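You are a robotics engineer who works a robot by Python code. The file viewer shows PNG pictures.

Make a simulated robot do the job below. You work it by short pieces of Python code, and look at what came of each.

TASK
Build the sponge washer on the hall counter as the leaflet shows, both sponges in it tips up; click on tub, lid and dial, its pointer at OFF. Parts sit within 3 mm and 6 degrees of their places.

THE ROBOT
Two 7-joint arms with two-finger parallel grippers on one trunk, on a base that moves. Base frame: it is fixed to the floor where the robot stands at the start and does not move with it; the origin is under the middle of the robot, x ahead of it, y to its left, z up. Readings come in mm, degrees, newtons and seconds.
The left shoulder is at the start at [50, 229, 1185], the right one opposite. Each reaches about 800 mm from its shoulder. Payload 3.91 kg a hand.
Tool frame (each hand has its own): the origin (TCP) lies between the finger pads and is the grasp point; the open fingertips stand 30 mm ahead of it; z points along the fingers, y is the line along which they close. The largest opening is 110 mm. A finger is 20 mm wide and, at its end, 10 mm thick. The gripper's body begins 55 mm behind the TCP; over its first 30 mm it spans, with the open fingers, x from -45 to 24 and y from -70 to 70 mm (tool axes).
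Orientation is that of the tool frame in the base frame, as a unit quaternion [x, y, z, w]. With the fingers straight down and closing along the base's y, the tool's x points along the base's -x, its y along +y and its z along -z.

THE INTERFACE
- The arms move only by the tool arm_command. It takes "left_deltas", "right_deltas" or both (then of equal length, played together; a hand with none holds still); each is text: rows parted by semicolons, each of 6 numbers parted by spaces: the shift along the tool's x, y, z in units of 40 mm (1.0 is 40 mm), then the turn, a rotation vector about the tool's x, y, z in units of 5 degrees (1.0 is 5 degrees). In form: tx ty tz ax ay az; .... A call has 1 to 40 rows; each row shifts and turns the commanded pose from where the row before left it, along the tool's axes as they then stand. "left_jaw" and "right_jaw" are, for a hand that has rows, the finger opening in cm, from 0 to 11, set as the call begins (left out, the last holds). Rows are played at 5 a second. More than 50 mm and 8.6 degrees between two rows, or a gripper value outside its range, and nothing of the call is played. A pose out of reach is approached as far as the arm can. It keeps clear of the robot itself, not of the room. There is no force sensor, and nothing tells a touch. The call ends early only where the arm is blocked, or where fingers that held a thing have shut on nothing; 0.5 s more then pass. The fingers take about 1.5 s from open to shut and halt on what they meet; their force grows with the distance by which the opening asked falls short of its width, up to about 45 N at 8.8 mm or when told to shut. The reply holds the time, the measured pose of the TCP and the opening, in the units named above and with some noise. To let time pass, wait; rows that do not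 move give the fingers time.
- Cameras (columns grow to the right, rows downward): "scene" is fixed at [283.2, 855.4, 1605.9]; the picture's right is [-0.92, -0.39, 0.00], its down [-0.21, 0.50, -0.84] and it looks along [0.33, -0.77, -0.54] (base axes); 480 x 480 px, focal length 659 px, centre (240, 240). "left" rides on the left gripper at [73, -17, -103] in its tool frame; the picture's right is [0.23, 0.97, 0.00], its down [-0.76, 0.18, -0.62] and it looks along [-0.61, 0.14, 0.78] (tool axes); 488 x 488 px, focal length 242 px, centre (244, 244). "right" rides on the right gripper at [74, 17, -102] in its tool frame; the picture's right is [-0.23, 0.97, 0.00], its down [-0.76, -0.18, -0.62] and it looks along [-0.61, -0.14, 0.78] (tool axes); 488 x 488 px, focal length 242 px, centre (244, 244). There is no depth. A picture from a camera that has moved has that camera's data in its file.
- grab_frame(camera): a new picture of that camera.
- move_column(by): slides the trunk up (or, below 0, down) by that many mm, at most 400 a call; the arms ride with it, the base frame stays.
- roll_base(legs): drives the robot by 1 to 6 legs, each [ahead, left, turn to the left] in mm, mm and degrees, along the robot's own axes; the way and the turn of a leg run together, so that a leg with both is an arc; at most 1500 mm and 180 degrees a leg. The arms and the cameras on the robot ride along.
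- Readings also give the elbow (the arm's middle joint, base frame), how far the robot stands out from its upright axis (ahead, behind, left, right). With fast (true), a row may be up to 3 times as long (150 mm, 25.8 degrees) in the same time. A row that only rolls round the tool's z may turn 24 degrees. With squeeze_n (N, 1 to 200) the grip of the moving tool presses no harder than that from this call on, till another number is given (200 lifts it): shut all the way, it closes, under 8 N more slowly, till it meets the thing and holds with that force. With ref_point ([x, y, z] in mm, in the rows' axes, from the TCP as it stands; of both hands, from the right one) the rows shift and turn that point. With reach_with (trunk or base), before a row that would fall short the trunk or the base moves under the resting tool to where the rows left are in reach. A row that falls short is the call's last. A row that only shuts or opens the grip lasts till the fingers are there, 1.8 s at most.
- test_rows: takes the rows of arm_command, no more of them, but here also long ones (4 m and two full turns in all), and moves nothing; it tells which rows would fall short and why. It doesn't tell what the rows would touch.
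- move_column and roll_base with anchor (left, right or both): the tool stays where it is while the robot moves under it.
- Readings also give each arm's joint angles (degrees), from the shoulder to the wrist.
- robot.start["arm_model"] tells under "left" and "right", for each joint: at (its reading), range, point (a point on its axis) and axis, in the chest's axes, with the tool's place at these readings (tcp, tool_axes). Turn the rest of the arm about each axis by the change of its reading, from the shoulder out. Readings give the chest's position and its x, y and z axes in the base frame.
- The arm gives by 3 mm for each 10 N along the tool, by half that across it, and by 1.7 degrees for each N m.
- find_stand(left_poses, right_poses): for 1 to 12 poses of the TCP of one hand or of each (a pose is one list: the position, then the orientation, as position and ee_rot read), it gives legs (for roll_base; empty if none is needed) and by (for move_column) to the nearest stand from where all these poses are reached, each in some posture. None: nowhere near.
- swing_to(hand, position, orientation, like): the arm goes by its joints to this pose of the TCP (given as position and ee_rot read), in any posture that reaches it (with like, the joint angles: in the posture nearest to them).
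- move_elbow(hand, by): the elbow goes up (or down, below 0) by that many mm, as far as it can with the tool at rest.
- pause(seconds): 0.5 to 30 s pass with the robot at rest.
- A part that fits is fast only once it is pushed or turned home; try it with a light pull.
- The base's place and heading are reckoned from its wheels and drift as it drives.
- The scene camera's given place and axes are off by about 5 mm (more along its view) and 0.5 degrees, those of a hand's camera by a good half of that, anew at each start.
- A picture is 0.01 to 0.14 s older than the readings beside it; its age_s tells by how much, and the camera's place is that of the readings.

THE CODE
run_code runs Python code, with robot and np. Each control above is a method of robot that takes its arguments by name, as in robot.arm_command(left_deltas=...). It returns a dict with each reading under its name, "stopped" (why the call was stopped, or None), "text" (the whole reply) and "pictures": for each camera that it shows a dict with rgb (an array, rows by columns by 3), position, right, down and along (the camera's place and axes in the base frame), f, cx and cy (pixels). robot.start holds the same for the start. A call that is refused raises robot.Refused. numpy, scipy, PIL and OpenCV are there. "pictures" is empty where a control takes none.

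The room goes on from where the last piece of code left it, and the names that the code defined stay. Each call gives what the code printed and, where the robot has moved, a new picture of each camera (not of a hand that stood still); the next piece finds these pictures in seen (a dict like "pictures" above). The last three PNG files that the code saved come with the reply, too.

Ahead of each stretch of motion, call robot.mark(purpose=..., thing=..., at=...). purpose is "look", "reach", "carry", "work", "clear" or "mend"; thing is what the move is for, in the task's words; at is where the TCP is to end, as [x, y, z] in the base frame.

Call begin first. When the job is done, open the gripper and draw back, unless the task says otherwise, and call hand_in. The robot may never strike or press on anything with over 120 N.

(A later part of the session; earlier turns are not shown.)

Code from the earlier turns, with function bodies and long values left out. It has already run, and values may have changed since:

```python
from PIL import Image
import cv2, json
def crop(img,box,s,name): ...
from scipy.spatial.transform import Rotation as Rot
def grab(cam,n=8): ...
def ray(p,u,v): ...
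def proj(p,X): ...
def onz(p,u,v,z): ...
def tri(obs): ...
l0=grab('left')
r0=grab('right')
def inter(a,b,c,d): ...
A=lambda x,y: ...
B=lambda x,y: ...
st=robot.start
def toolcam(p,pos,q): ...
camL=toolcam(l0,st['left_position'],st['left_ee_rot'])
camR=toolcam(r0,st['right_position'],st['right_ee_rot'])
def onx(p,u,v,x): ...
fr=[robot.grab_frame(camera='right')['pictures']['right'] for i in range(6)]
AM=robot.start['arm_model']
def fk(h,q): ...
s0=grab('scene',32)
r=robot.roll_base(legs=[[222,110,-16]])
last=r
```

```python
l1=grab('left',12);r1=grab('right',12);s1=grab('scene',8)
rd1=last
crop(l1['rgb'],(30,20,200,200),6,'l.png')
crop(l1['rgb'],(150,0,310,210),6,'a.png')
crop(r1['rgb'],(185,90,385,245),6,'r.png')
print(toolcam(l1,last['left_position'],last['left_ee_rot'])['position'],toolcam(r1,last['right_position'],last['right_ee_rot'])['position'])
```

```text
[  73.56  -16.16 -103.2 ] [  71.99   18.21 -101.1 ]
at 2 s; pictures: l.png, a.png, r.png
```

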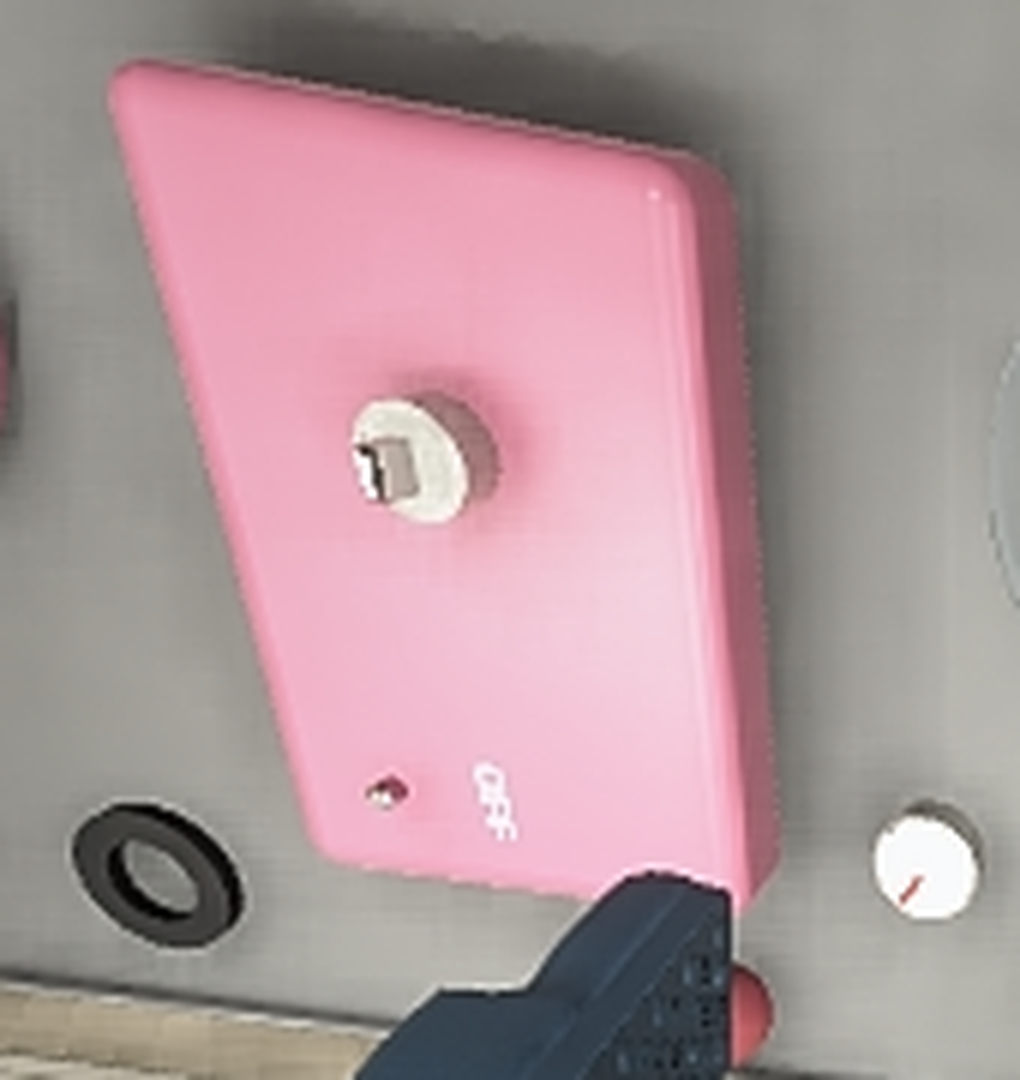

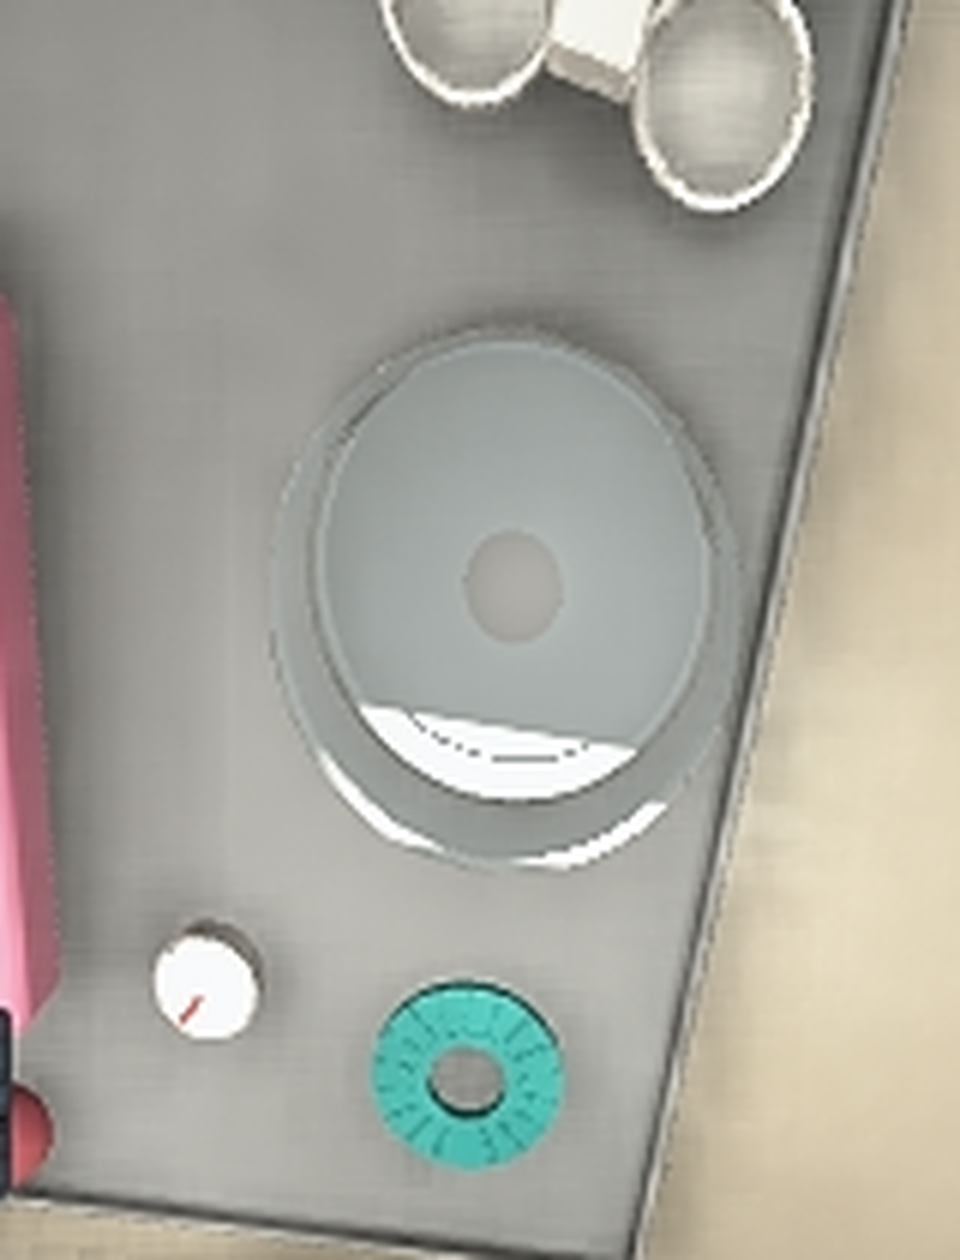

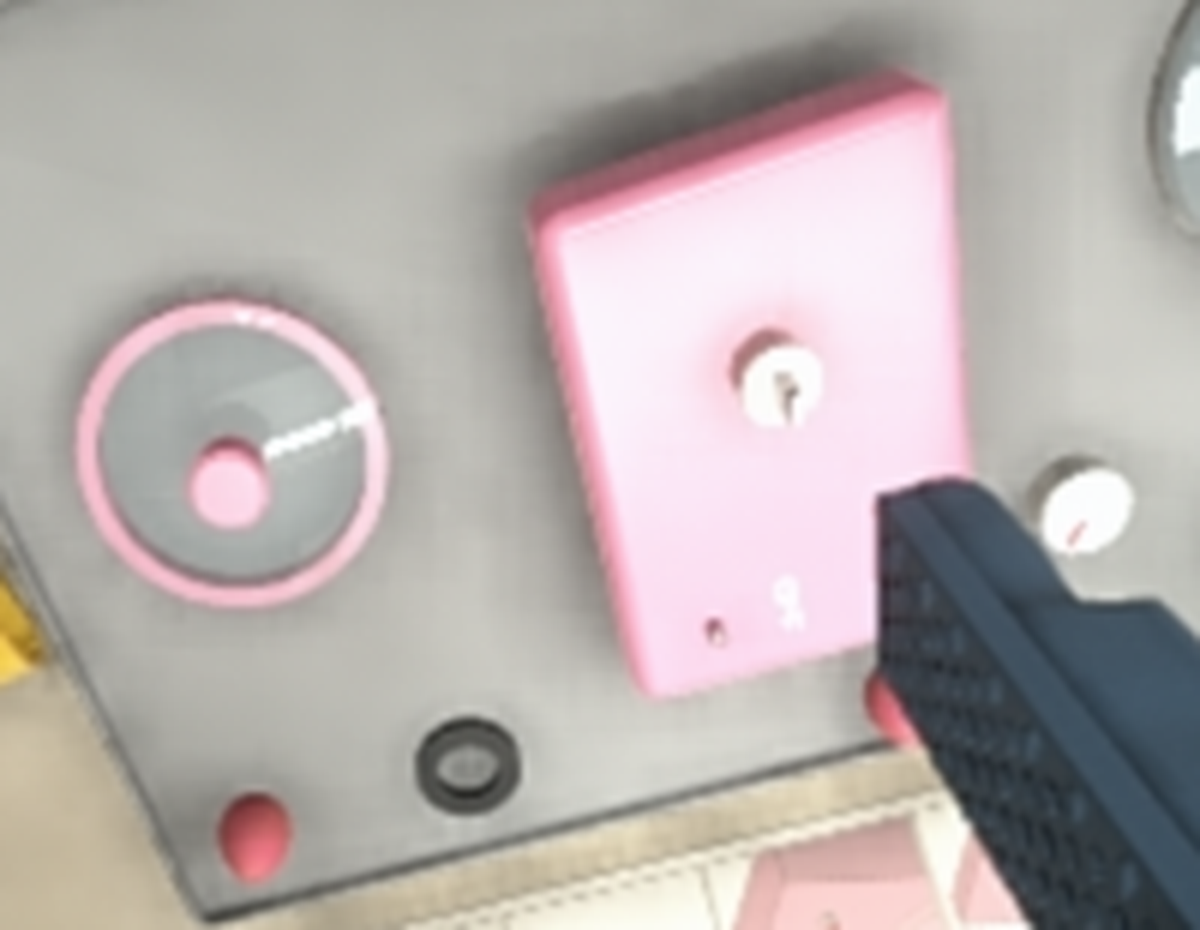

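```python
def ortho(p,c,half,z,s=4,name=None):
    # top view: up = +x, left = +y
    n=int(2*half*s);g=(np.arange(n)+.5)/s-half
    X=np.stack(np.broadcast_arrays(c[0]-g[:,None],c[1]-g[None,:],z),-1)
    uv=proj(p,X).astype(np.float32)-.5
    im=cv2.remap(p['rgb'].astype(np.float32),uv[...,0],uv[...,1],cv2.INTER_CUBIC).clip(0,255).astype(np.uint8)
    if name: Image.fromarray(im).save(name)
    return im
Image.fromarray(l1['rgb'].astype(np.uint8)).crop((0,185,250,280)).resize((1500,570),Image.LANCZOS).rotate(180).save('leaf.png')
crop(r1['rgb'],(345,0,488,200),6,'r.png')
crop(s1['rgb'],(140,0,420,240),4,'a.png')
```

```text
at 2 s; pictures: leaf.png, r.png, a.png
```

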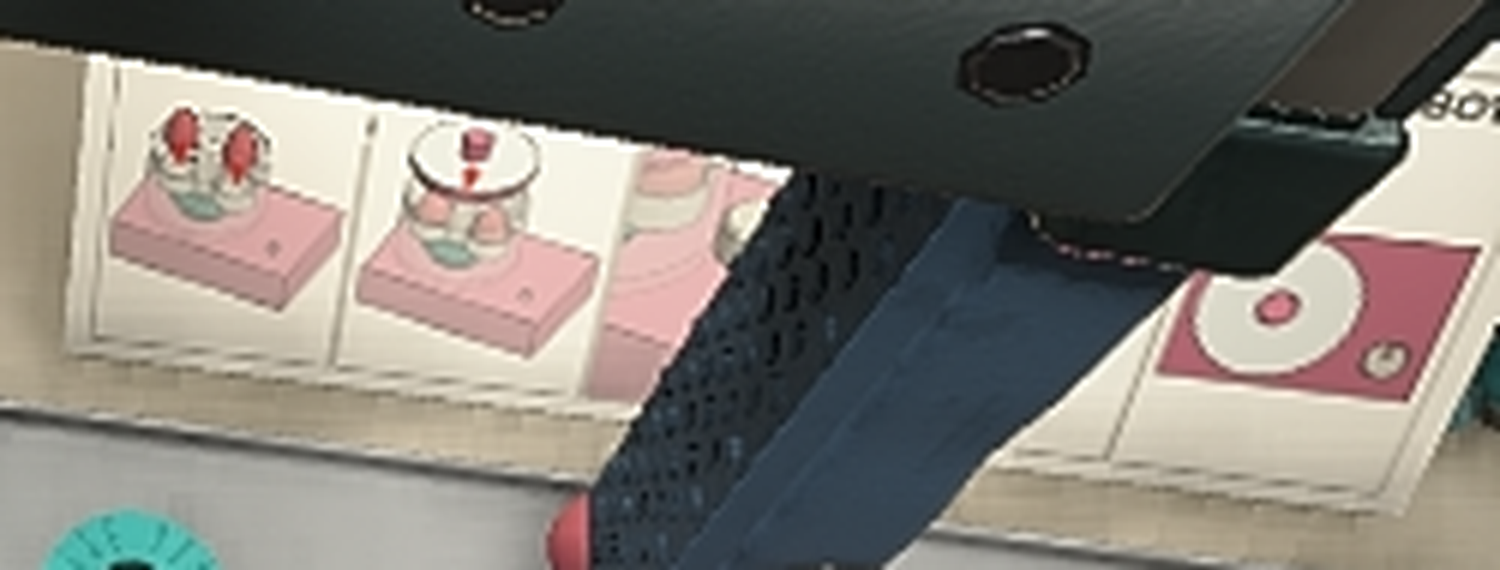

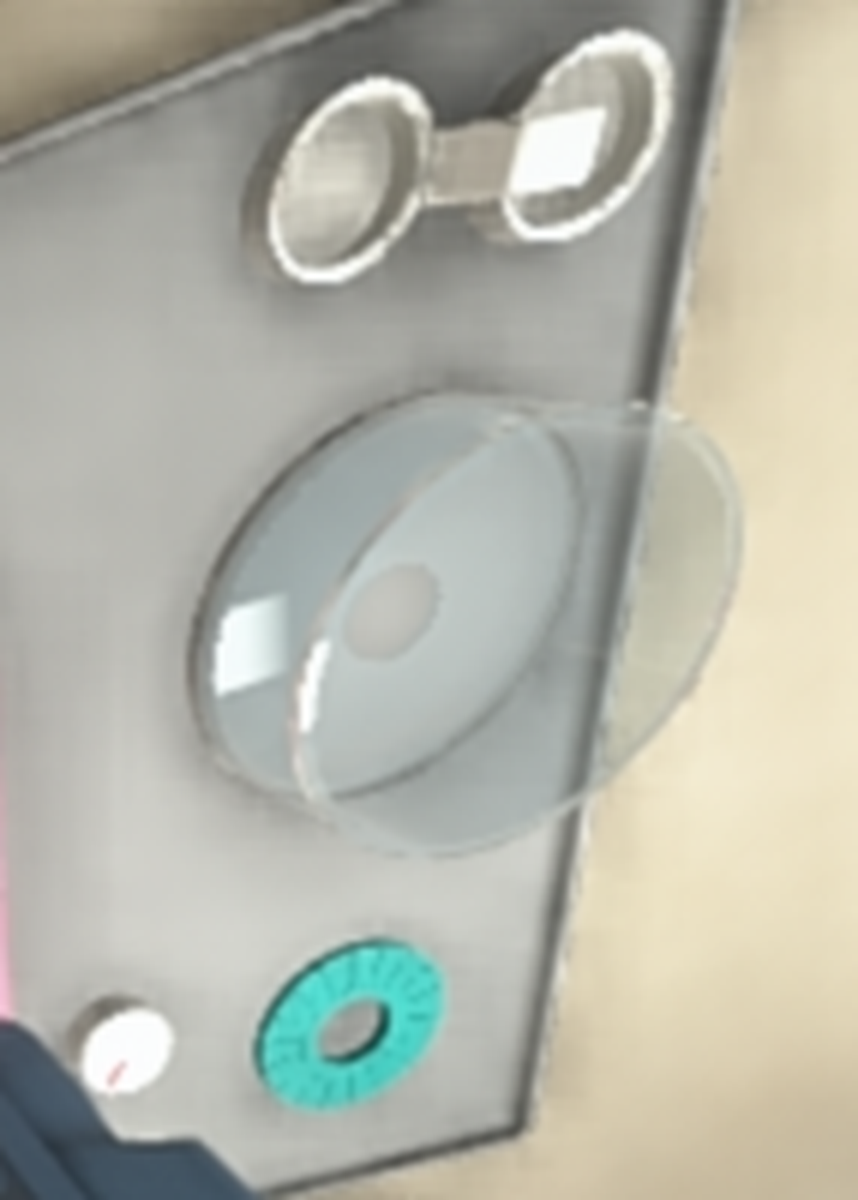

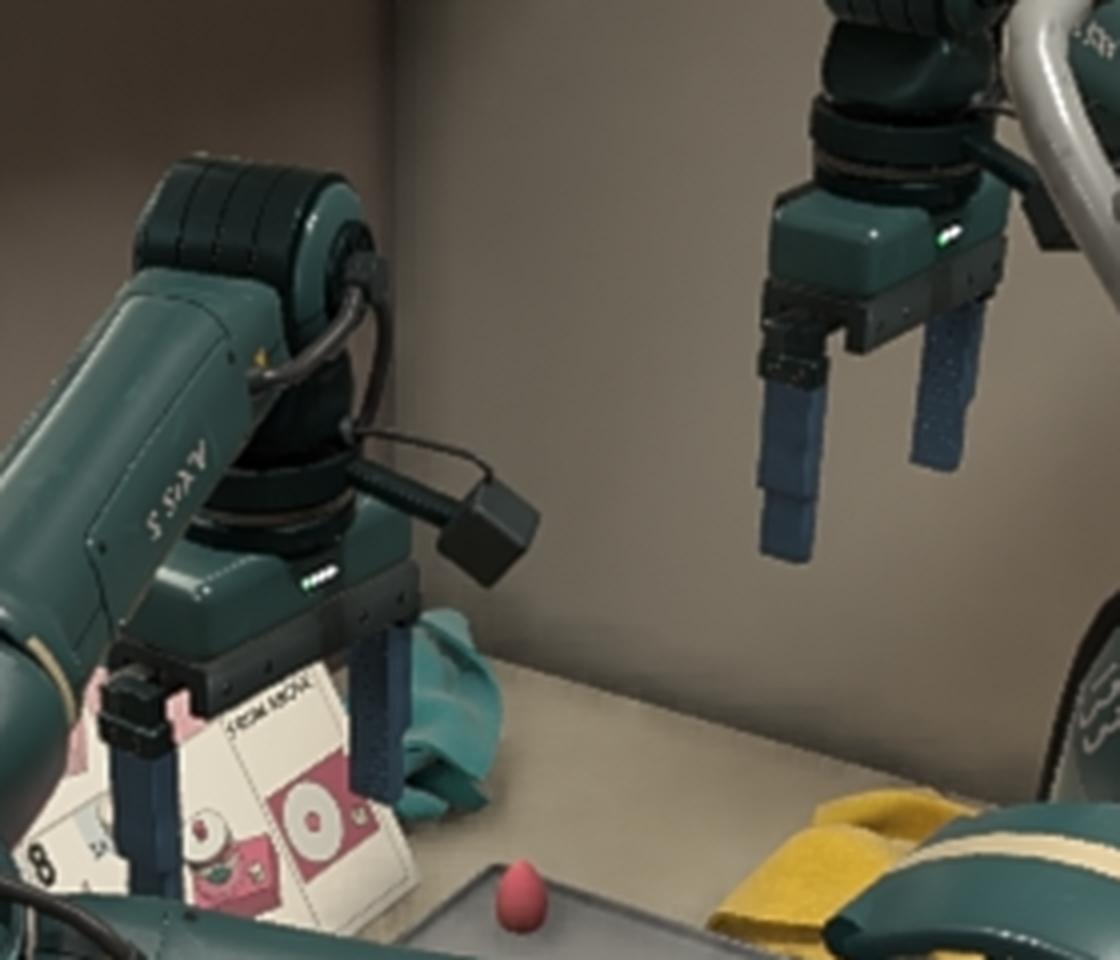

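```python
from scipy.optimize import least_squares
from scipy.ndimage import map_coordinates, gaussian_filter1d
from PIL import ImageDraw
print(np.linalg.norm(l0['position']-r0['position']),np.linalg.norm(l1['position']-r1['position']), l0['position'],l1['position'],r0['position'],r1['position'])
def CR(p):
    M=np.array([p['right'],p['down'],p['along']]).T
    U,_,Vt=np.linalg.svd(M);return U@Vt
print(CR(l0).T@(r0['position']-l0['position']),CR(l1).T@(r1['position']-l1['position']))
print(np.degrees(Rot.from_matrix((CR(l0).T@CR(r0)).T@(CR(l1).T@CR(r1))).as_rotvec()))
La=lambda x,y:(l1,30+x/6,20+y/6); Lb=lambda x,y:(l1,150+x/6,y/6); Ra=lambda x,y:(r1,185+x/6,90+y/6); Rb=lambda x,y:(r1,345+x/6,y/6)
print('ring top',tri([La(152,877),Ra(468,770)]))
print('boss top',tri([La(410,461),Ra(782,388)]))
print('blade top',tri([La(369,474),Ra(789,405)]))
print('pin top',tri([La(381,796),Ra(717,636)]))
print('OFF',tri([La(495,803),Ra(789,604)]))
print('dial top',tri([Lb(206,986),Rb(127,1052)]))
print('disc top',tri([Lb(467,1082),Rb(353,1029)]))
print('tub hole',tri([Lb(514,587),Rb(391,612)]))
print('cup1',tri([Lb(723,93),Rb(587,137)]))
```

```text
270.2083640452308 269.7000741564598 [ 318.1  124.1 1250.5] [ 577.4  112.9 1250.5] [ 247.5 -130.1 1308.9] [ 440.6 -112.1 1308.8]
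[-231.16  -62.91 -124.98] [-230.31  -63.34 -125.23]
[0.   0.03 0.03]
ring top (array([ 719.48, -216.33,  844.68]), [array([-0.1,  0.6]), array([-0. , -0.4])])
boss top (array([616.12, -72.21, 898.18]), [array([-0.2,  0.8]), array([ 0. , -0.6])])
blade top (array([615.94, -73.62, 912.36]), [array([-0.1,  0.3]), array([ 0. , -0.2])])
pin top (array([ 686.85, -114.65,  887.12]), [array([-0.1,  0.5]), array([-0. , -0.4])])
OFF (array([691.39, -90.65, 880.49]), [array([-0.1,  0.3]), array([ 0. , -0.2])])
dial top (array([722.33,   6.95, 852.61]), [array([-0.2,  0.6]), array([ 0. , -0.5])])
disc top (array([757.08,  76.63, 842.65]), [array([-0.1,  0.2]), array([ 0. , -0.1])])
tub hole (array([630.48,  98.38, 847.41]), [array([-0.2,  0.5]), array([ 0.1, -0.4])])
cup1 (array([546.16, 145.62, 853.33]), [array([-0.2,  0.4]), array([ 0.2, -0.4])])
at 2 s; pictures: none, as the robot has not moved
```

```python
R0=np.diag([-1.,1,-1])
def Rz(psi): return Rot.from_euler('z',psi,degrees=True).as_matrix()@R0
def yaw_of(R): 
    M=R@R0; return np.degrees(np.arctan2(M[1,0]-M[0,1],M[0,0]+M[1,1]))
cmd={h:[np.array(last[h+'_position'],float),Rot.from_quat(last[h+'_ee_rot']).as_matrix()] for h in('left','right')}
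def path(h,wps,R1=None,v=40,w=7.5,blend=30,n=None,rspan=(0,1)):
    p0,Ra_=cmd[h]; P=[p0]+[np.array(x,float) for x in wps]
    pts=[P[0]]
    for i in range(1,len(P)-1):
        a,b,c=P[i-1],P[i],P[i+1];la,lc=np.linalg.norm(a-b),np.linalg.norm(c-b)
        da=min(blend,la*(1 if i==1 else .5)*.99);dc=min(blend,lc*(1 if i==len(P)-2 else .5)*.99)
        A_=b+(a-b)*da/la;C_=b+(c-b)*dc/lc
        for t in np.linspace(0,1,12): pts.append((1-t)**2*A_+2*t*(1-t)*b+t*t*C_)
    pts.append(P[-1]);pts=np.array(pts)
    s=np.r_[0,np.cumsum(np.linalg.norm(np.diff(pts,axis=0),axis=1))]
    if R1 is None:R1=Ra_
    rv=Rot.from_matrix(Ra_.T@R1).as_rotvec();ang=np.degrees(np.linalg.norm(rv))
    def prof(n):
        k=np.arange(n)+.5;m=min(2.5,n/2)
        sp=np.minimum(1,np.minimum(k,n-k)/m);return np.cumsum(sp)/sp.sum()
    def rf(u): return np.clip((u-rspan[0])/(rspan[1]-rspan[0]),0,1)
    if n is None:
        n=1
        while True:
            u=np.r_[0,prof(n)]
            if np.diff(u).max()*s[-1]<=v and np.diff(rf(u)).max()*ang<=w:break
            n+=1
    return [(np.array([np.interp(u*s[-1],s,pts[:,k]) for k in range(3)]),Ra_@Rot.from_rotvec(rv*rf(u)).as_matrix()) for u in prof(n)]
def rows(h,poses):
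    p,R=cmd[h];out=[]
    for q,Q in poses:
        d=R.T@(q-p)/40;a=np.degrees(Rot.from_matrix(R.T@Q).as_rotvec())/5
        out.append(' '.join('%.5f'%x for x in[*d,*a]));p,R=q,Q
    return '; '.join(out)
LOG=[]
def show(r,hs=('left','right')):
    for h in hs:
        R=Rot.from_quat(r[h+'_ee_rot']).as_matrix()
        e=np.array(r[h+'_elbow'])
        print(h,r[h+'_position'],'err',np.array(r[h+'_position'])-cmd[h][0],'yaw %.1f'%yaw_of(R),'rot err',np.degrees(Rot.from_matrix(R@cmd[h][1].T).as_rotvec()),'w',r[h+'_gripper_width'])
        print('   q',r[h+'_joint angles'],'elbow',e,'wall gap %.0f'%(((e[1]+467+.19*e[0]) if h=='right' else (679-.19*e[0]-e[1]))*.983-72))
    print('t',r['clock'],'chest',r['chest position'],'stopped',r['stopped'])
def play(left=None,right=None,lj=None,rj=None,**kw):
    global last
    a=dict(kw)
    if left is not None:
        a['left_deltas']=rows('left',left)
        if lj is not None:a['left_jaw']=lj/10
    if right is not None:
        a['right_deltas']=rows('right',right)
        if rj is not None:a['right_jaw']=rj/10
    r=robot.arm_command(**a);last=r
    hs=[]
    if left is not None:cmd['left']=list(left[-1]);hs.append('left')
    if right is not None:cmd['right']=list(right[-1]);hs.append('right')
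    LOG.append(({h:list(cmd[h]) for h in cmd},{k:v for k,v in r.items() if k!='pictures'}))
    show(r,hs)
    if r['stopped']:print(r['text'])
    return r
def test(h,poses): return robot.test_rows(**{h+'_deltas':rows(h,poses)})['text']
V={}
def snap(name,h,n=10):
    p=grab(h,n);p['h']=h
    if h!='scene':
        p['tcp']=np.array(last[h+'_position'],float);p['R']=Rot.from_quat(last[h+'_ee_rot']).as_matrix();p['cmd']=list(cmd[h]);p['w']=last[h+'_gripper_width'];p['q']=last[h+'_joint angles']
    V[name]=p;return p
snap('l1','left');snap('r1','right')
P_=path('right',[[690,-195,1010]],Rz(-12),v=42)
print(test('right',P_))
robot.mark(purpose='reach',thing='seal ring',at=[719,-216,868])
play(right=P_,rj=56)
snap('r2','right');snap('l2','left')
crop(V['r2']['rgb'],(130,0,450,220),4,'r.png')
```

```text
every row is in reach
right [690.2, -194.4, 1008.5] err [ 0.2  0.6 -1.5] yaw -12.2 rot err [ 0.11 -0.01 -0.17] w 55.8
   q [93.5, 32.2, -92.9, 87.6, -86.9, 89.0, -128.2] elbow [ 445.7 -372.8 1199.1] wall gap 104
t 4.4 chest [237.6, 78.7, 1184.5] stopped None
at 4 s; pictures: scene, right, r.png
```

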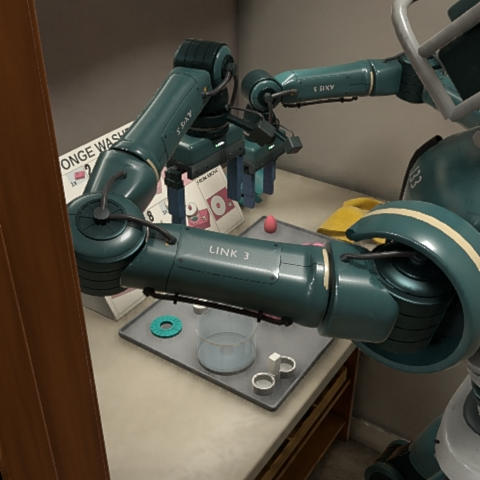

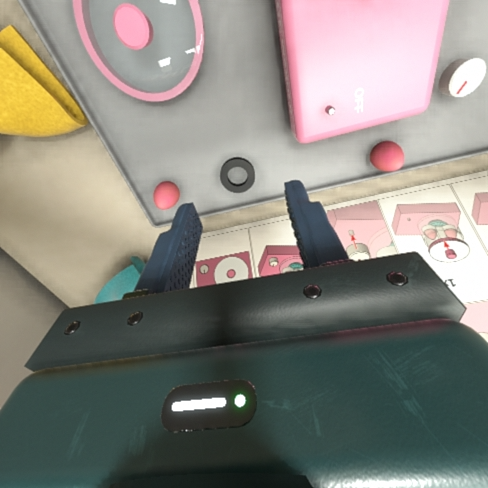

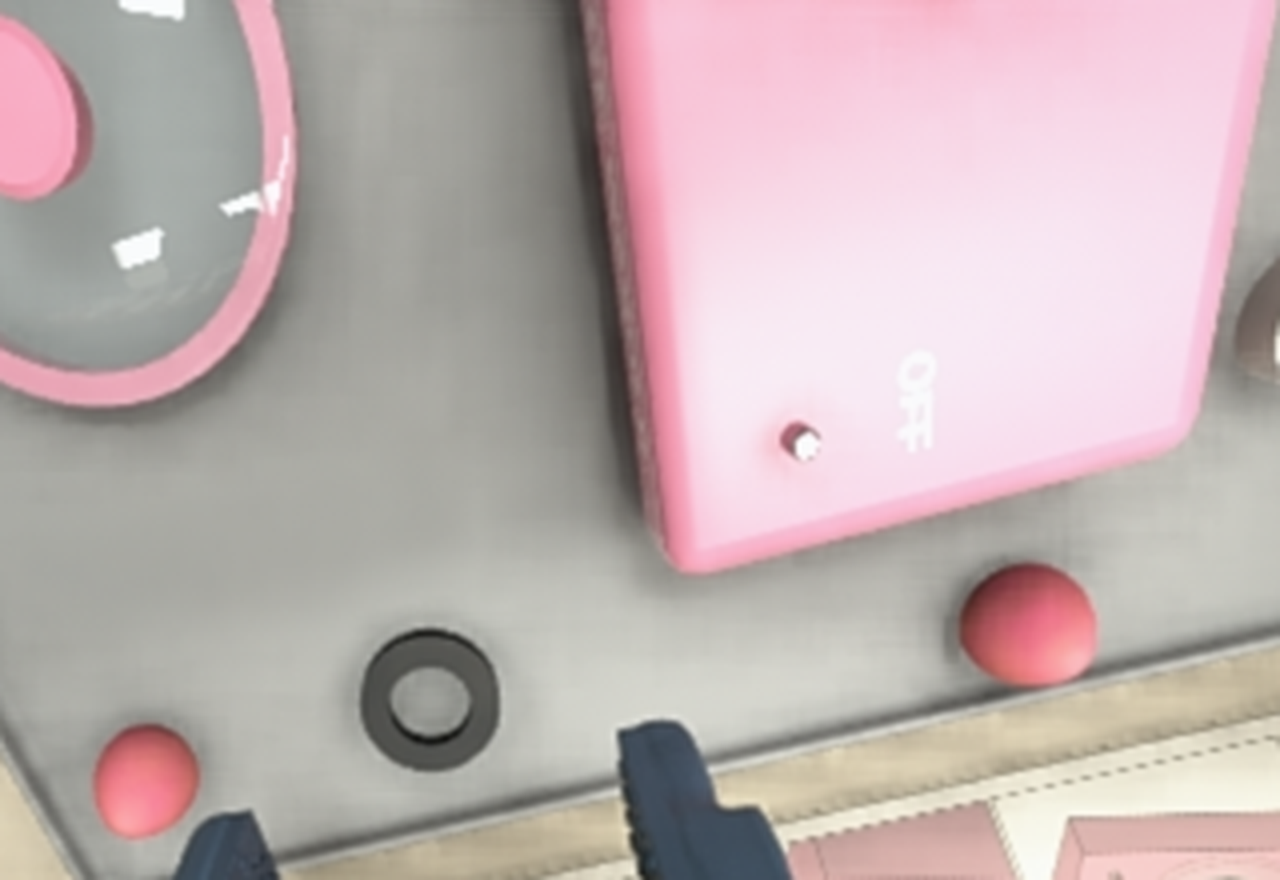

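```python
CAL={'left':np.zeros(6),'right':np.zeros(6),'scene':np.zeros(6)}
NOM={'left':np.array([73.,-17,-103]),'right':np.array([73.5,17.3,-102])}
DV={}
def cam(name,cal=None,dv=None):
    p=V[name];h=p['h'];c=(cal or CAL)[h];q=dict(p)
    M=CR(p)@Rot.from_rotvec(np.radians(c[3:])).as_matrix()
    if h=='scene': pos=p['position']+c[:3]
    else: pos=.5*(p['position']+p['tcp']+p['R']@NOM[h])+p['R']@c[:3]
    d=(dv if dv is not None else DV).get(name)
    if d is not None: pos=pos+d
    q.update(position=pos,right=M[:,0],down=M[:,1],along=M[:,2]);return q
def circ(c,z,r,th): return np.stack([c[0]+r*np.cos(th),c[1]+r*np.sin(th),z+0*th],-1)
def arc(p,c,kind,n=72):
    th=np.linspace(0,2*np.pi,n,endpoint=False)
    a=np.arctan2(p['position'][1]-c[1],p['position'][0]-c[0]);co=np.cos(th-a)
    if kind=='near':return th[co>.35]
    if kind=='far':return th[co<-.1]
    if kind=='all':return th
    d=(np.degrees(th-a)+180)%360-180
    return th[np.any([(d>=k[0])&(d<=k[1]) for k in kind],0)]
def edges(p,uv,nrm,k=2.5,thr=6,sign=0,chan=None):
    t=np.arange(-k-1,k+1.01,.125);img=p['rgb']
    if chan is not None: img=(img@np.array(chan))[...,None]
    S=uv[:,None,:]+t[None,:,None]*nrm[:,None,:]
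    pr=np.stack([map_coordinates(img[...,c],[S[...,1]-.5,S[...,0]-.5],order=1,mode='nearest') for c in range(img.shape[2])],-1)
    g=gaussian_filter1d(pr,4,axis=1,order=1)*8
    m=np.linalg.norm(g,axis=2)/np.sqrt(img.shape[2]) if sign==0 else sign*g.mean(2)
    m[:,np.abs(t)>k]=0;i=m.argmax(1);mx=m.max(1)
    E=uv+t[i][:,None]*nrm
    ok=(mx>thr)&(np.abs(t[i])<k-.1)&(E>1.5).all(1)&(E<img.shape[0]-1.5).all(1)
    return E,ok
def cedges(p,c,z,r,kind,**kw):
    th=arc(p,c,kind);uv=proj(p,circ(c,z,r,th));tg=proj(p,circ(c,z,r,th+.01))-uv
    n=np.stack([tg[:,1],-tg[:,0]],1);n/=np.linalg.norm(n,axis=1)[:,None]
    n*=np.sign(((proj(p,circ(c,z,r+1,th))-uv)*n).sum(1))[:,None]
    E,ok=edges(p,uv,n,**kw);return th[ok],E[ok],n[ok]
def cres(p,c,z,r,e): return ((proj(p,circ(c,z,r,e[0]))-e[1])*e[2]).sum(1)
def fit(par,specs,fixed=(),ks=(3,2,1.5),prior={}):
    # specs: (view, zname, rname, kind, opts)
    par=dict(par);free=[k for k in par if k not in fixed];C={s[0]:cam(s[0]) for s in specs}
    for k in ks:
        ed=[cedges(C[s[0]],(par['x'],par['y']),par[s[1]],par[s[2]],s[3],k=k,**(s[4] if len(s)>4 else {})) for s in specs]
        x0=np.array([par[a] for a in free],float)
        def f(x):
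            q=dict(par,**dict(zip(free,x)))
            return np.concatenate([cres(C[s[0]],(q['x'],q['y']),q[s[1]],q[s[2]],e) for s,e in zip(specs,ed)]+[(x-x0)*.01])
        o=least_squares(f,x0,loss='cauchy',f_scale=.3);par.update(zip(free,o.x))
    print({k:round(float(v),2) for k,v in par.items()},'n',len(o.fun),'med res %.2f'%np.median(np.abs(o.fun)))
    return par,specs,ed
def over(name,curves,box=None,s=None,out=None,pts=None,pad=14,size=700):
    p=cam(name);U=[proj(p,c) for c in curves]
    if box is None:
        a=np.concatenate(U);box=(int(a[:,0].min()-pad),int(a[:,1].min()-pad),int(a[:,0].max()+pad),int(a[:,1].max()+pad))
    if s is None:s=max(1,int(size/max(box[2]-box[0],box[3]-box[1])))
    im=Image.fromarray(p['rgb'].clip(0,255).astype(np.uint8)).crop(box);im=im.resize((im.width*s,im.height*s),Image.BICUBIC);d=ImageDraw.Draw(im)
    cols=['red','blue','lime','orange','magenta','cyan','yellow']
    for i,u in enumerate(U):
        for x,y in (u-box[:2])*s:d.ellipse([x-1,y-1,x+1,y+1],fill=cols[i%7])
    d.text((3,3),'%s %s x%d'%(name,box,s),fill='black')
    if out:im.save(out)
    return im
TH=np.linspace(0,2*np.pi,60,endpoint=False)
def curves(F):
    par=F[0];return [circ((par['x'],par['y']),par[z],par[r],TH) for z,r in dict.fromkeys((s[1],s[2]) for s in F[1])]
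def tile(ims,out,nc=3):
    w=max(i.width for i in ims);h=max(i.height for i in ims);nc=min(nc,len(ims))
    T=Image.new('RGB',(w*nc,h*((len(ims)+nc-1)//nc)))
    for k,i in enumerate(ims):T.paste(i,(k%nc*w,k//nc*h))
    T.save(out)
def ringspec(vs,**o): return [s for v in vs for s in[(v,'zt','ro','far',dict(sign=1,**o)),(v,'zb','ro','near',dict(sign=1,**o)),(v,'zt','ri','near',dict(sign=-1,**o)),(v,'zb','ri',[(-180,-115),(115,180)],dict(sign=-1,**o))]]
FT={}
FT['ring']=fit(dict(x=719.5,y=-216.3,zt=845,zb=838,ro=19.5,ri=12),ringspec(['l1','r1','r2']))
fit(FT['ring'][0],ringspec(['r1','r2']))
tile([over(v,curves(FT['ring']),size=500) for v in['l1','r1','r2']],'a.png')
crop(V['r2']['rgb'],(130,170,360,300),6,'r.png')
```

```text
{'x': 721.19, 'y': -216.55, 'zt': 844.92, 'zb': 837.65, 'ro': 20.1, 'ri': 11.77} n 351 med res 0.13
{'x': 721.52, 'y': -216.64, 'zt': 844.05, 'zb': 837.47, 'ro': 20.27, 'ri': 11.73} n 235 med res 0.13
at 4 s; pictures: a.png, r.png
```

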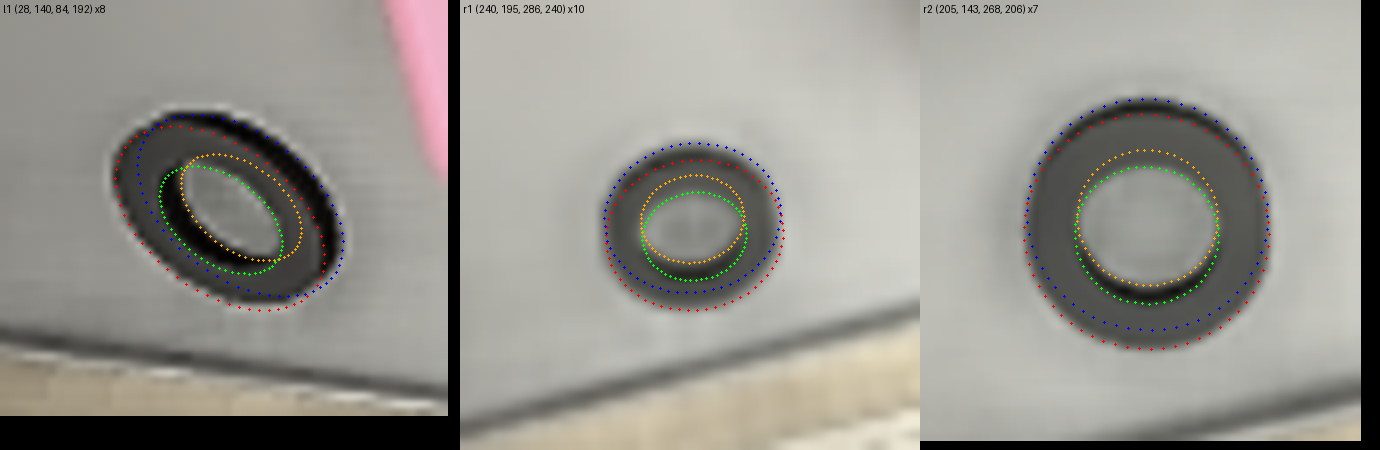

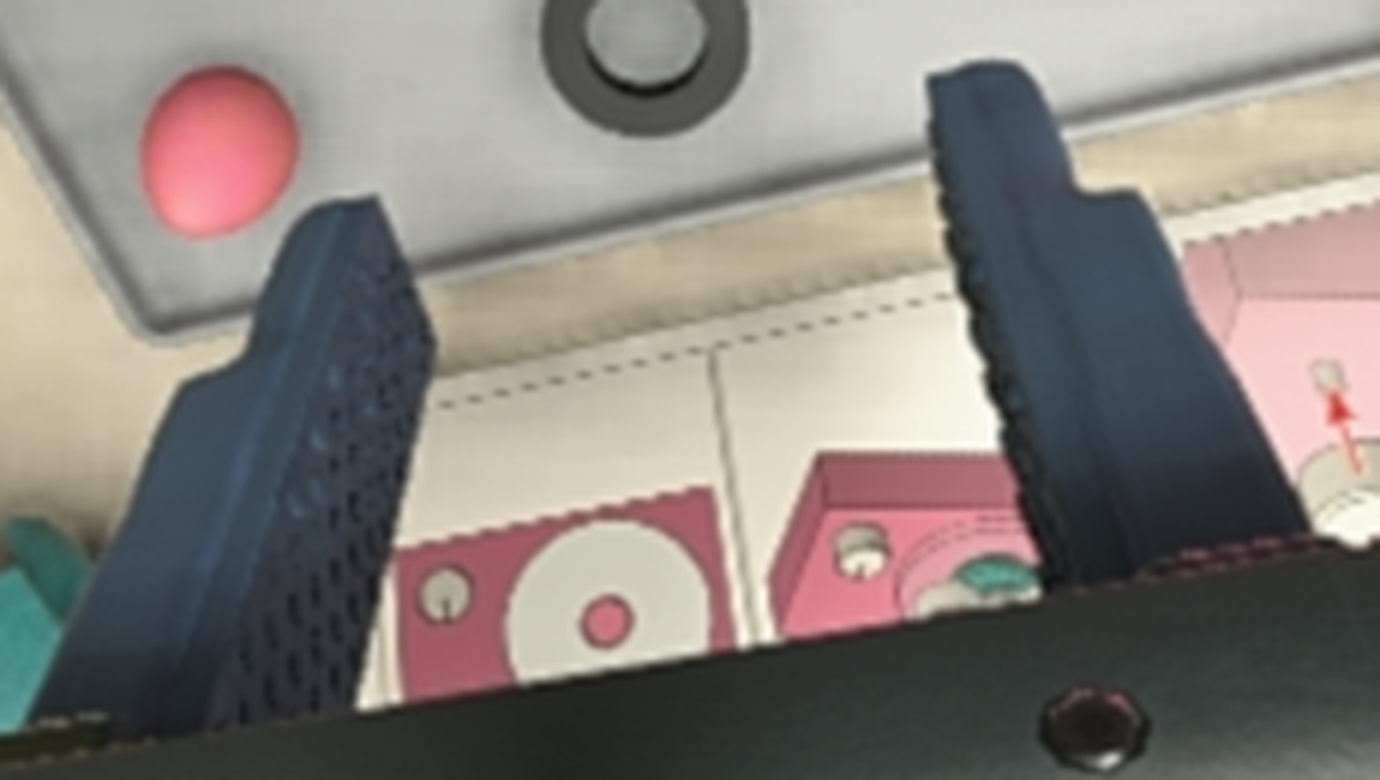

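```python
def zc(name,box,s):
    im=Image.fromarray((255*(V[name]['rgb'].clip(0,255)/255)**.7).astype(np.uint8)).crop(box);return im.resize((im.width*s,im.height*s),Image.BICUBIC)
tile([zc('r1',(130,200,180,250),10),zc('r1',(315,163,365,213),10),zc('r2',(170,190,220,240),10),zc('l1',(120,158,170,208),10),zc('l1',(305,195,355,245),10),zc('r2',(270,170,320,220),10)],'a.png')
```

```text
at 4 s; pictures: a.png
```

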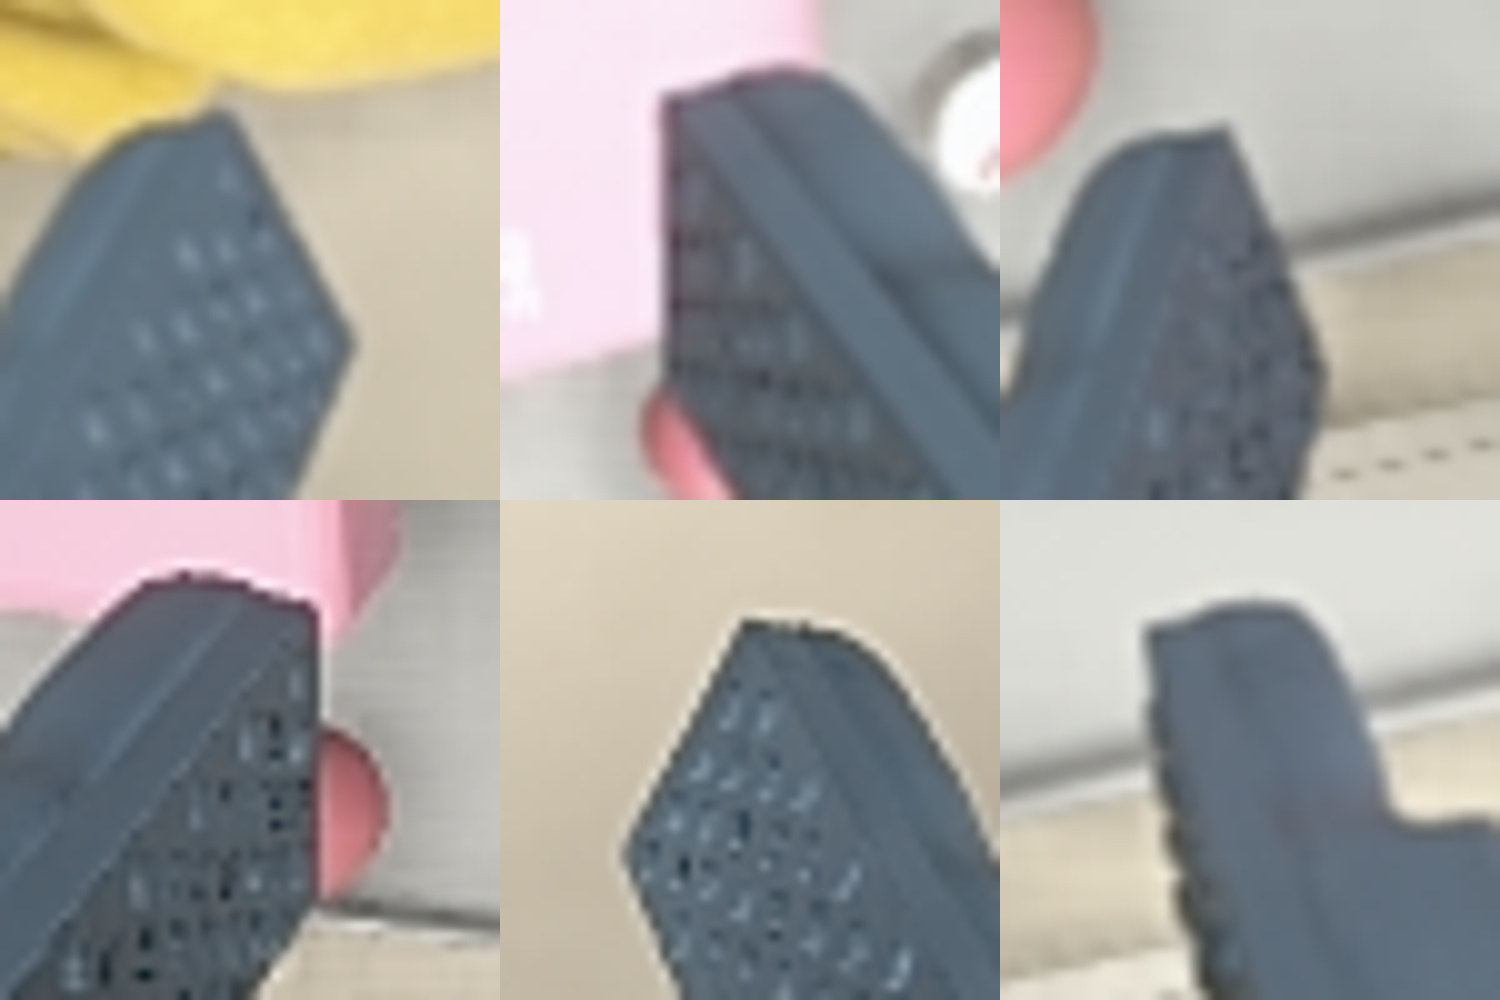

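```python
FING=[('right',110,1,-1,152.8,210.8),('right',110,-1,-1,165.8,234.5),('right',110,1,1,331.0,172.5),('right',110,-1,1,331.5,202.0),
('right',56,1,-1,192.8,202.3),('right',56,-1,-1,203,228),('right',56,1,1,284.2,182.5),
('left',110,1,-1,152,168.8),('left',110,-1,-1,152,198),('left',110,1,1,329.2,206.8),('left',110,-1,1,317.1,230.5)]
def tcam(h,cal=None):
    c=(cal or CAL)[h]
    M=Rot.from_matrix([p['R'].T@CR(p) for p in V.values() if p['h']==h]).mean().as_matrix()@Rot.from_rotvec(np.radians(c[3:])).as_matrix()
    return dict(position=NOM[h]+c[:3],right=M[:,0],down=M[:,1],along=M[:,2],f=241.8,cx=244,cy=244)
PT={}
def BA(names=None,wt=.3):
    names=names or list(FT)
    vs=sorted({s[0] for n in names for s in FT[n][1]}|{o[0] for k in PT for o in PT[k]})
    vs=[v for v in vs if V[v]['h']!='scene']
    keys=[(n,k) for n in names for k in FT[n][0]]
    p0=[tri([(cam(o[0]),o[1],o[2]) for o in PT[k]])[0] for k in PT]
    x0=np.r_[CAL['left'],CAL['right'],CAL['scene'],9.,np.zeros(3*len(vs)),[FT[n][0][k] for n,k in keys],np.ravel(p0)]
    def un(x):
        cal={'left':x[:6],'right':x[6:12],'scene':x[12:18]};dv={v:x[19+3*i:22+3*i] for i,v in enumerate(vs)}
        o=19+3*len(vs);P={n:{} for n in names}
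        for (n,k),a in zip(keys,x[o:]):P[n][k]=a
        return cal,dv,P,x[o+len(keys):].reshape(-1,3)
    def f(x,verb=False):
        cal,dv,P,X=un(x);C={v:cam(v,cal,dv) for v in V if v in vs or v=='s0' or any(v==s[0] for n in names for s in FT[n][1])};T={h:tcam(h,cal) for h in('left','right')}
        out=[cal[h]/np.r_[[2.5]*3,[.3]*3] for h in('left','right')]+[cal['scene']/np.r_[[10]*3,[.8]*3],x[19:19+3*len(vs)]/.3,(x-x0)*.01]
        fr=np.concatenate([proj(T[h],[sx*x[18],sy*w/2,30])-[u,v] for h,w,sx,sy,u,v in FING]);out.append(fr/.4)
        if verb:print('finger res',fr,'half width',x[18])
        for n in names:
            q=P[n];rr=np.concatenate([cres(C[s[0]],(q['x'],q['y']),q[s[1]],q[s[2]],e) for s,e in zip(*FT[n][1:])])
            if verb:print(n,{k:round(float(v),2) for k,v in q.items()},'%.2f'%np.median(abs(rr)))
            out.append(np.sign(rr)*np.sqrt(np.log1p((rr/.4)**2))*.4/.2*wt)
        for k,Y in zip(PT,X):
            rr=np.concatenate([proj(C[o[0]],Y)-o[1:] for o in PT[k]]);out.append(rr/.35)
            if verb:print(k,Y,rr)
        return np.concatenate(out)
    o=least_squares(f,x0,max_nfev=15);f(o.x,True);cal,dv,P,X=un(o.x)
    CAL.update(cal);DV.update(dv)
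    for n in names:FT[n][0].update(P[n])
    sd=np.sqrt(np.diag(np.linalg.inv(o.jac.T@o.jac)))
    print(CAL,'sd',sd[:12]);print({k:v.round(1).tolist() for k,v in dv.items()})
s0['h']='scene';V['s0']=s0
FT['dial']=fit(dict(x=722.3,y=7,zt=852.6,r=14.5),[(v,'zt','r','all',dict(sign=-1)) for v in['l1','r1','r2']])
FT['boss']=fit(dict(x=616.1,y=-72.2,zt=898.2,r=11),[(v,'zt','r',[(-130,130)],dict(sign=-1,chan=[0,1,0])) for v in['l1','r1']])
FT['disc']=fit(dict(x=757,y=76.6,zt=842.6,zb=837.6,ro=28,ri=11.7),ringspec(['l1','r1'],chan=[1,0,0]))
FT['hole']=fit(dict(x=630.5,y=98.4,z=847.4,r=11.7),[(v,'z','r','all',dict(sign=1,chan=[-1,.5,.5],thr=1)) for v in['l1','r1']])
print(tri([(cam('r1'),185+230/6,90+490/6),(cam('r2'),131,27)]))
PT['pin']=[('l1',30+381/6,20+796/6),('r1',185+717/6,90+636/6),('r2',130+806/4,446/4)]
PT['off']=[('l1',30+495/6,20+803/6),('r1',185+789/6,90+604/6),('r2',130+916/4,404/4)]
BA()
tile([over(s,curves(FT[n]),size=400,pad=8) for n in['dial','boss','disc','hole'] for s in dict.fromkeys(x[0] for x in FT[n][1])],'a.png')
```

```text
{'x': 722.64, 'y': 7.21, 'zt': 854.89, 'r': 14.18} n 220 med res 0.29
{'x': 615.92, 'y': -72.59, 'zt': 897.54, 'r': 11.11} n 108 med res 0.13
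{'x': 756.97, 'y': 76.34, 'zt': 840.71, 'zb': 837.57, 'ro': 28.57, 'ri': 11.23} n 233 med res 0.14
{'x': 630.6, 'y': 98.01, 'z': 846.96, 'r': 11.39} n 148 med res 0.15
(array([ 574.72, -230.22,  873.89]), [array([ 0.1, -0.1]), array([-0.2,  0.1])])
finger res [-0.22  0.22 -0.24  0.44  0.26 -0.05 -0.03 -0.16  0.26 -0.01  0.38 -0.6
 -0.36  0.19  0.01 -0.29  0.13 -0.07  0.08  0.09 -0.26  0.31] half width 9.630486559440635
ring {'x': 720.52, 'y': -213.42, 'zt': 850.28, 'zb': 842.86, 'ro': 19.74, 'ri': 11.64} 0.09
dial {'x': 722.96, 'y': 8.33, 'zt': 857.43, 'r': 14.17} 0.14
boss {'x': 616.76, 'y': -70.32, 'zt': 901.71, 'r': 11.05} 0.14
disc {'x': 756.99, 'y': 77.85, 'zt': 846.35, 'zb': 842.32, 'ro': 28.2, 'ri': 11.57} 0.15
hole {'x': 631.48, 'y': 99.39, 'z': 851.64, 'r': 11.31} 0.14
pin [ 687.37 -112.28  891.74] [ 0.05  0.4   0.14  0.15 -0.17 -0.26]
off [691.7  -88.62 884.68] [ 0.06 -0.06 -0.07  0.16  0.01 -0.02]
{'left': array([ 0.36,  1.23, -2.05, -0.2 , -0.02,  0.01]), 'right': array([ 0.14,  1.09, -0.26, -0.11,  0.25,  0.12]), 'scene': array([ 0., -0.,  0., -0., -0.,  0.])} sd [0.35 0.39 0.33 0.12 0.12 0.08 0.27 0.27 0.29 0.1  0.08 0.08]
{'l1': [0.0, 0.0, 0.1], 'r1': [0.1, 0.0, 0.0], 'r2': [-0.1, -0.1, -0.1]}
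at 4 s; pictures: a.png
```

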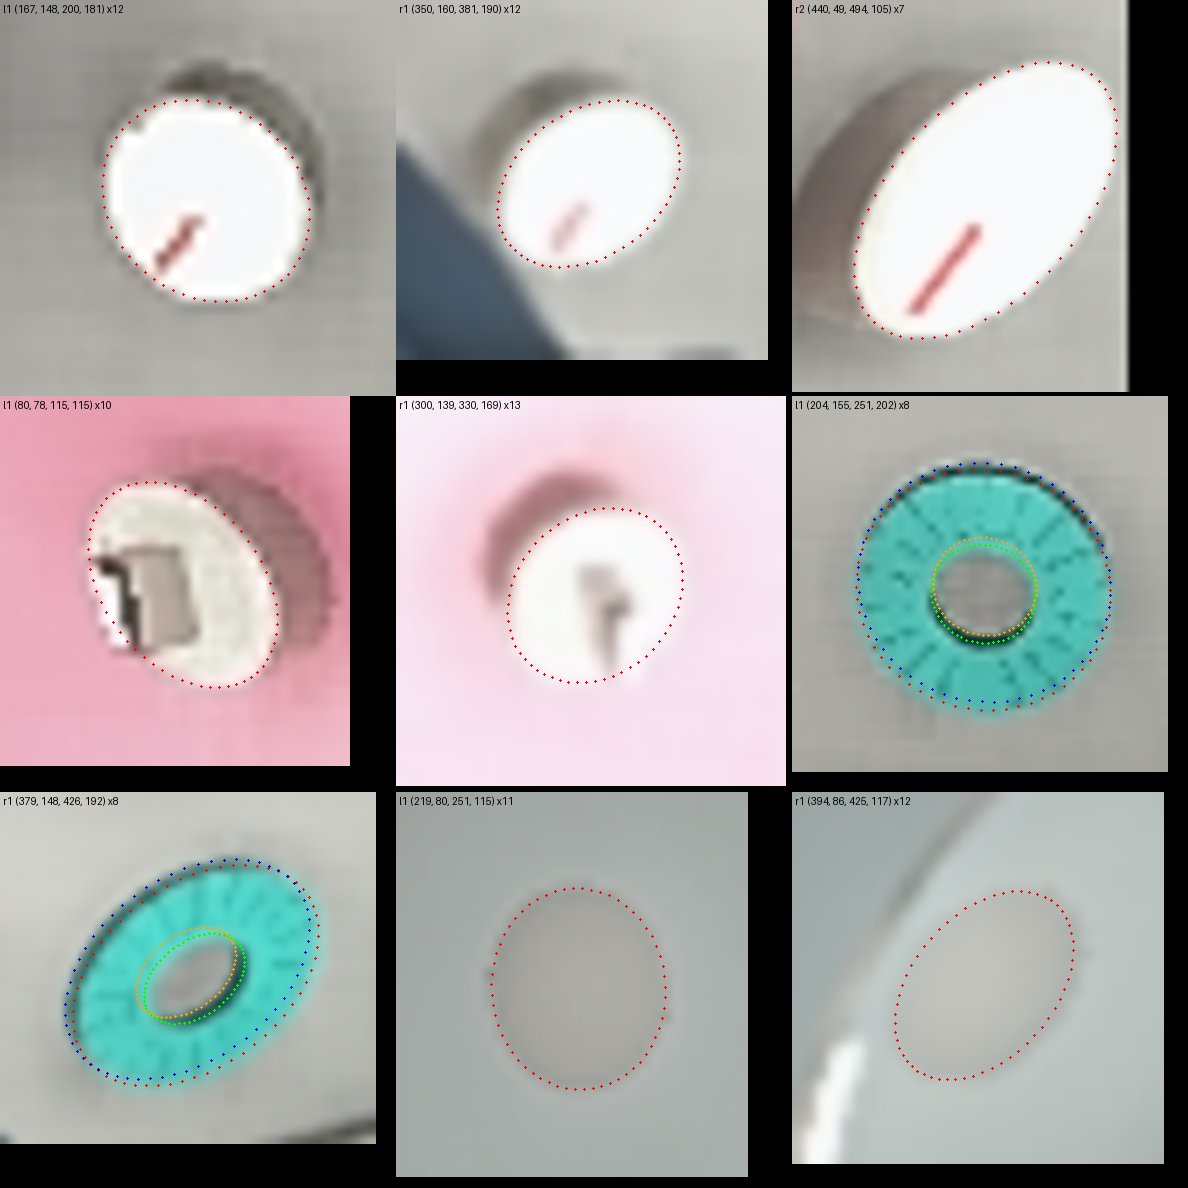

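```python
play(right=path('right',[[720.5,-213.4,935],[720.5,-213.4,897]],v=35))
snap('r3','right');snap('l3','left')
fit(FT['ring'][0],ringspec(['r3']),fixed=('zt',))
FT['ring']=fit(FT['ring'][0],ringspec(['l1','r1','r2','r3']))
BA()
over('r3',curves(FT['ring']),out='a.png',pad=50)
```

```text
right [723.2, -214.9, 894.5] err [ 2.7 -1.5 -2.5] yaw -12.3 rot err [ 0.1  -0.13 -0.29] w 55.8
   q [82.6, 27.5, -96.6, 73.9, -93.6, 78.4, -136.3] elbow [ 460.  -350.7 1144.2] wall gap 128
t 6.1 chest [237.6, 78.6, 1184.5] stopped None
{'x': 701.92, 'y': -211.76, 'zt': 850.28, 'zb': 848.77, 'ro': 13.75, 'ri': 12.31} n 22 med res 0.13
{'x': 720.56, 'y': -213.44, 'zt': 850.19, 'zb': 842.77, 'ro': 19.75, 'ri': 11.65} n 354 med res 0.12
finger res [-0.22  0.21 -0.25  0.43  0.27 -0.03 -0.02 -0.14  0.27 -0.02  0.37 -0.61
 -0.35  0.19  0.01 -0.27  0.13 -0.05  0.07  0.07 -0.26  0.28] half width 9.629760146563555
ring {'x': 720.61, 'y': -213.29, 'zt': 850.13, 'zb': 842.69, 'ro': 19.75, 'ri': 11.65} 0.12
dial {'x': 723.02, 'y': 8.48, 'zt': 857.52, 'r': 14.17} 0.14
boss {'x': 616.82, 'y': -70.17, 'zt': 901.74, 'r': 11.05} 0.14
disc {'x': 757.01, 'y': 77.98, 'zt': 846.54, 'zb': 842.5, 'ro': 28.19, 'ri': 11.57} 0.15
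hole {'x': 631.53, 'y': 99.52, 'z': 851.84, 'r': 11.31} 0.15
pin [ 687.43 -112.15  891.73] [ 0.05  0.4   0.14  0.15 -0.17 -0.26]
off [691.76 -88.48 884.69] [ 0.06 -0.06 -0.07  0.16  0.01 -0.03]
{'left': array([ 0.32,  1.17, -2.07, -0.2 , -0.  ,  0.02]), 'right': array([ 0.11,  1.05, -0.27, -0.09,  0.26,  0.15]), 'scene': array([-0., -0.,  0.,  0.,  0.,  0.])} sd [0.35 0.38 0.33 0.12 0.11 0.08 0.27 0.25 0.29 0.09 0.08 0.08]
{'l1': [0.0, 0.0, 0.1], 'r1': [0.1, 0.0, 0.0], 'r2': [-0.1, -0.0, -0.1], 'r3': [-0.0, -0.1, 0.0]}
at 7 s; pictures: scene, right, a.png
```

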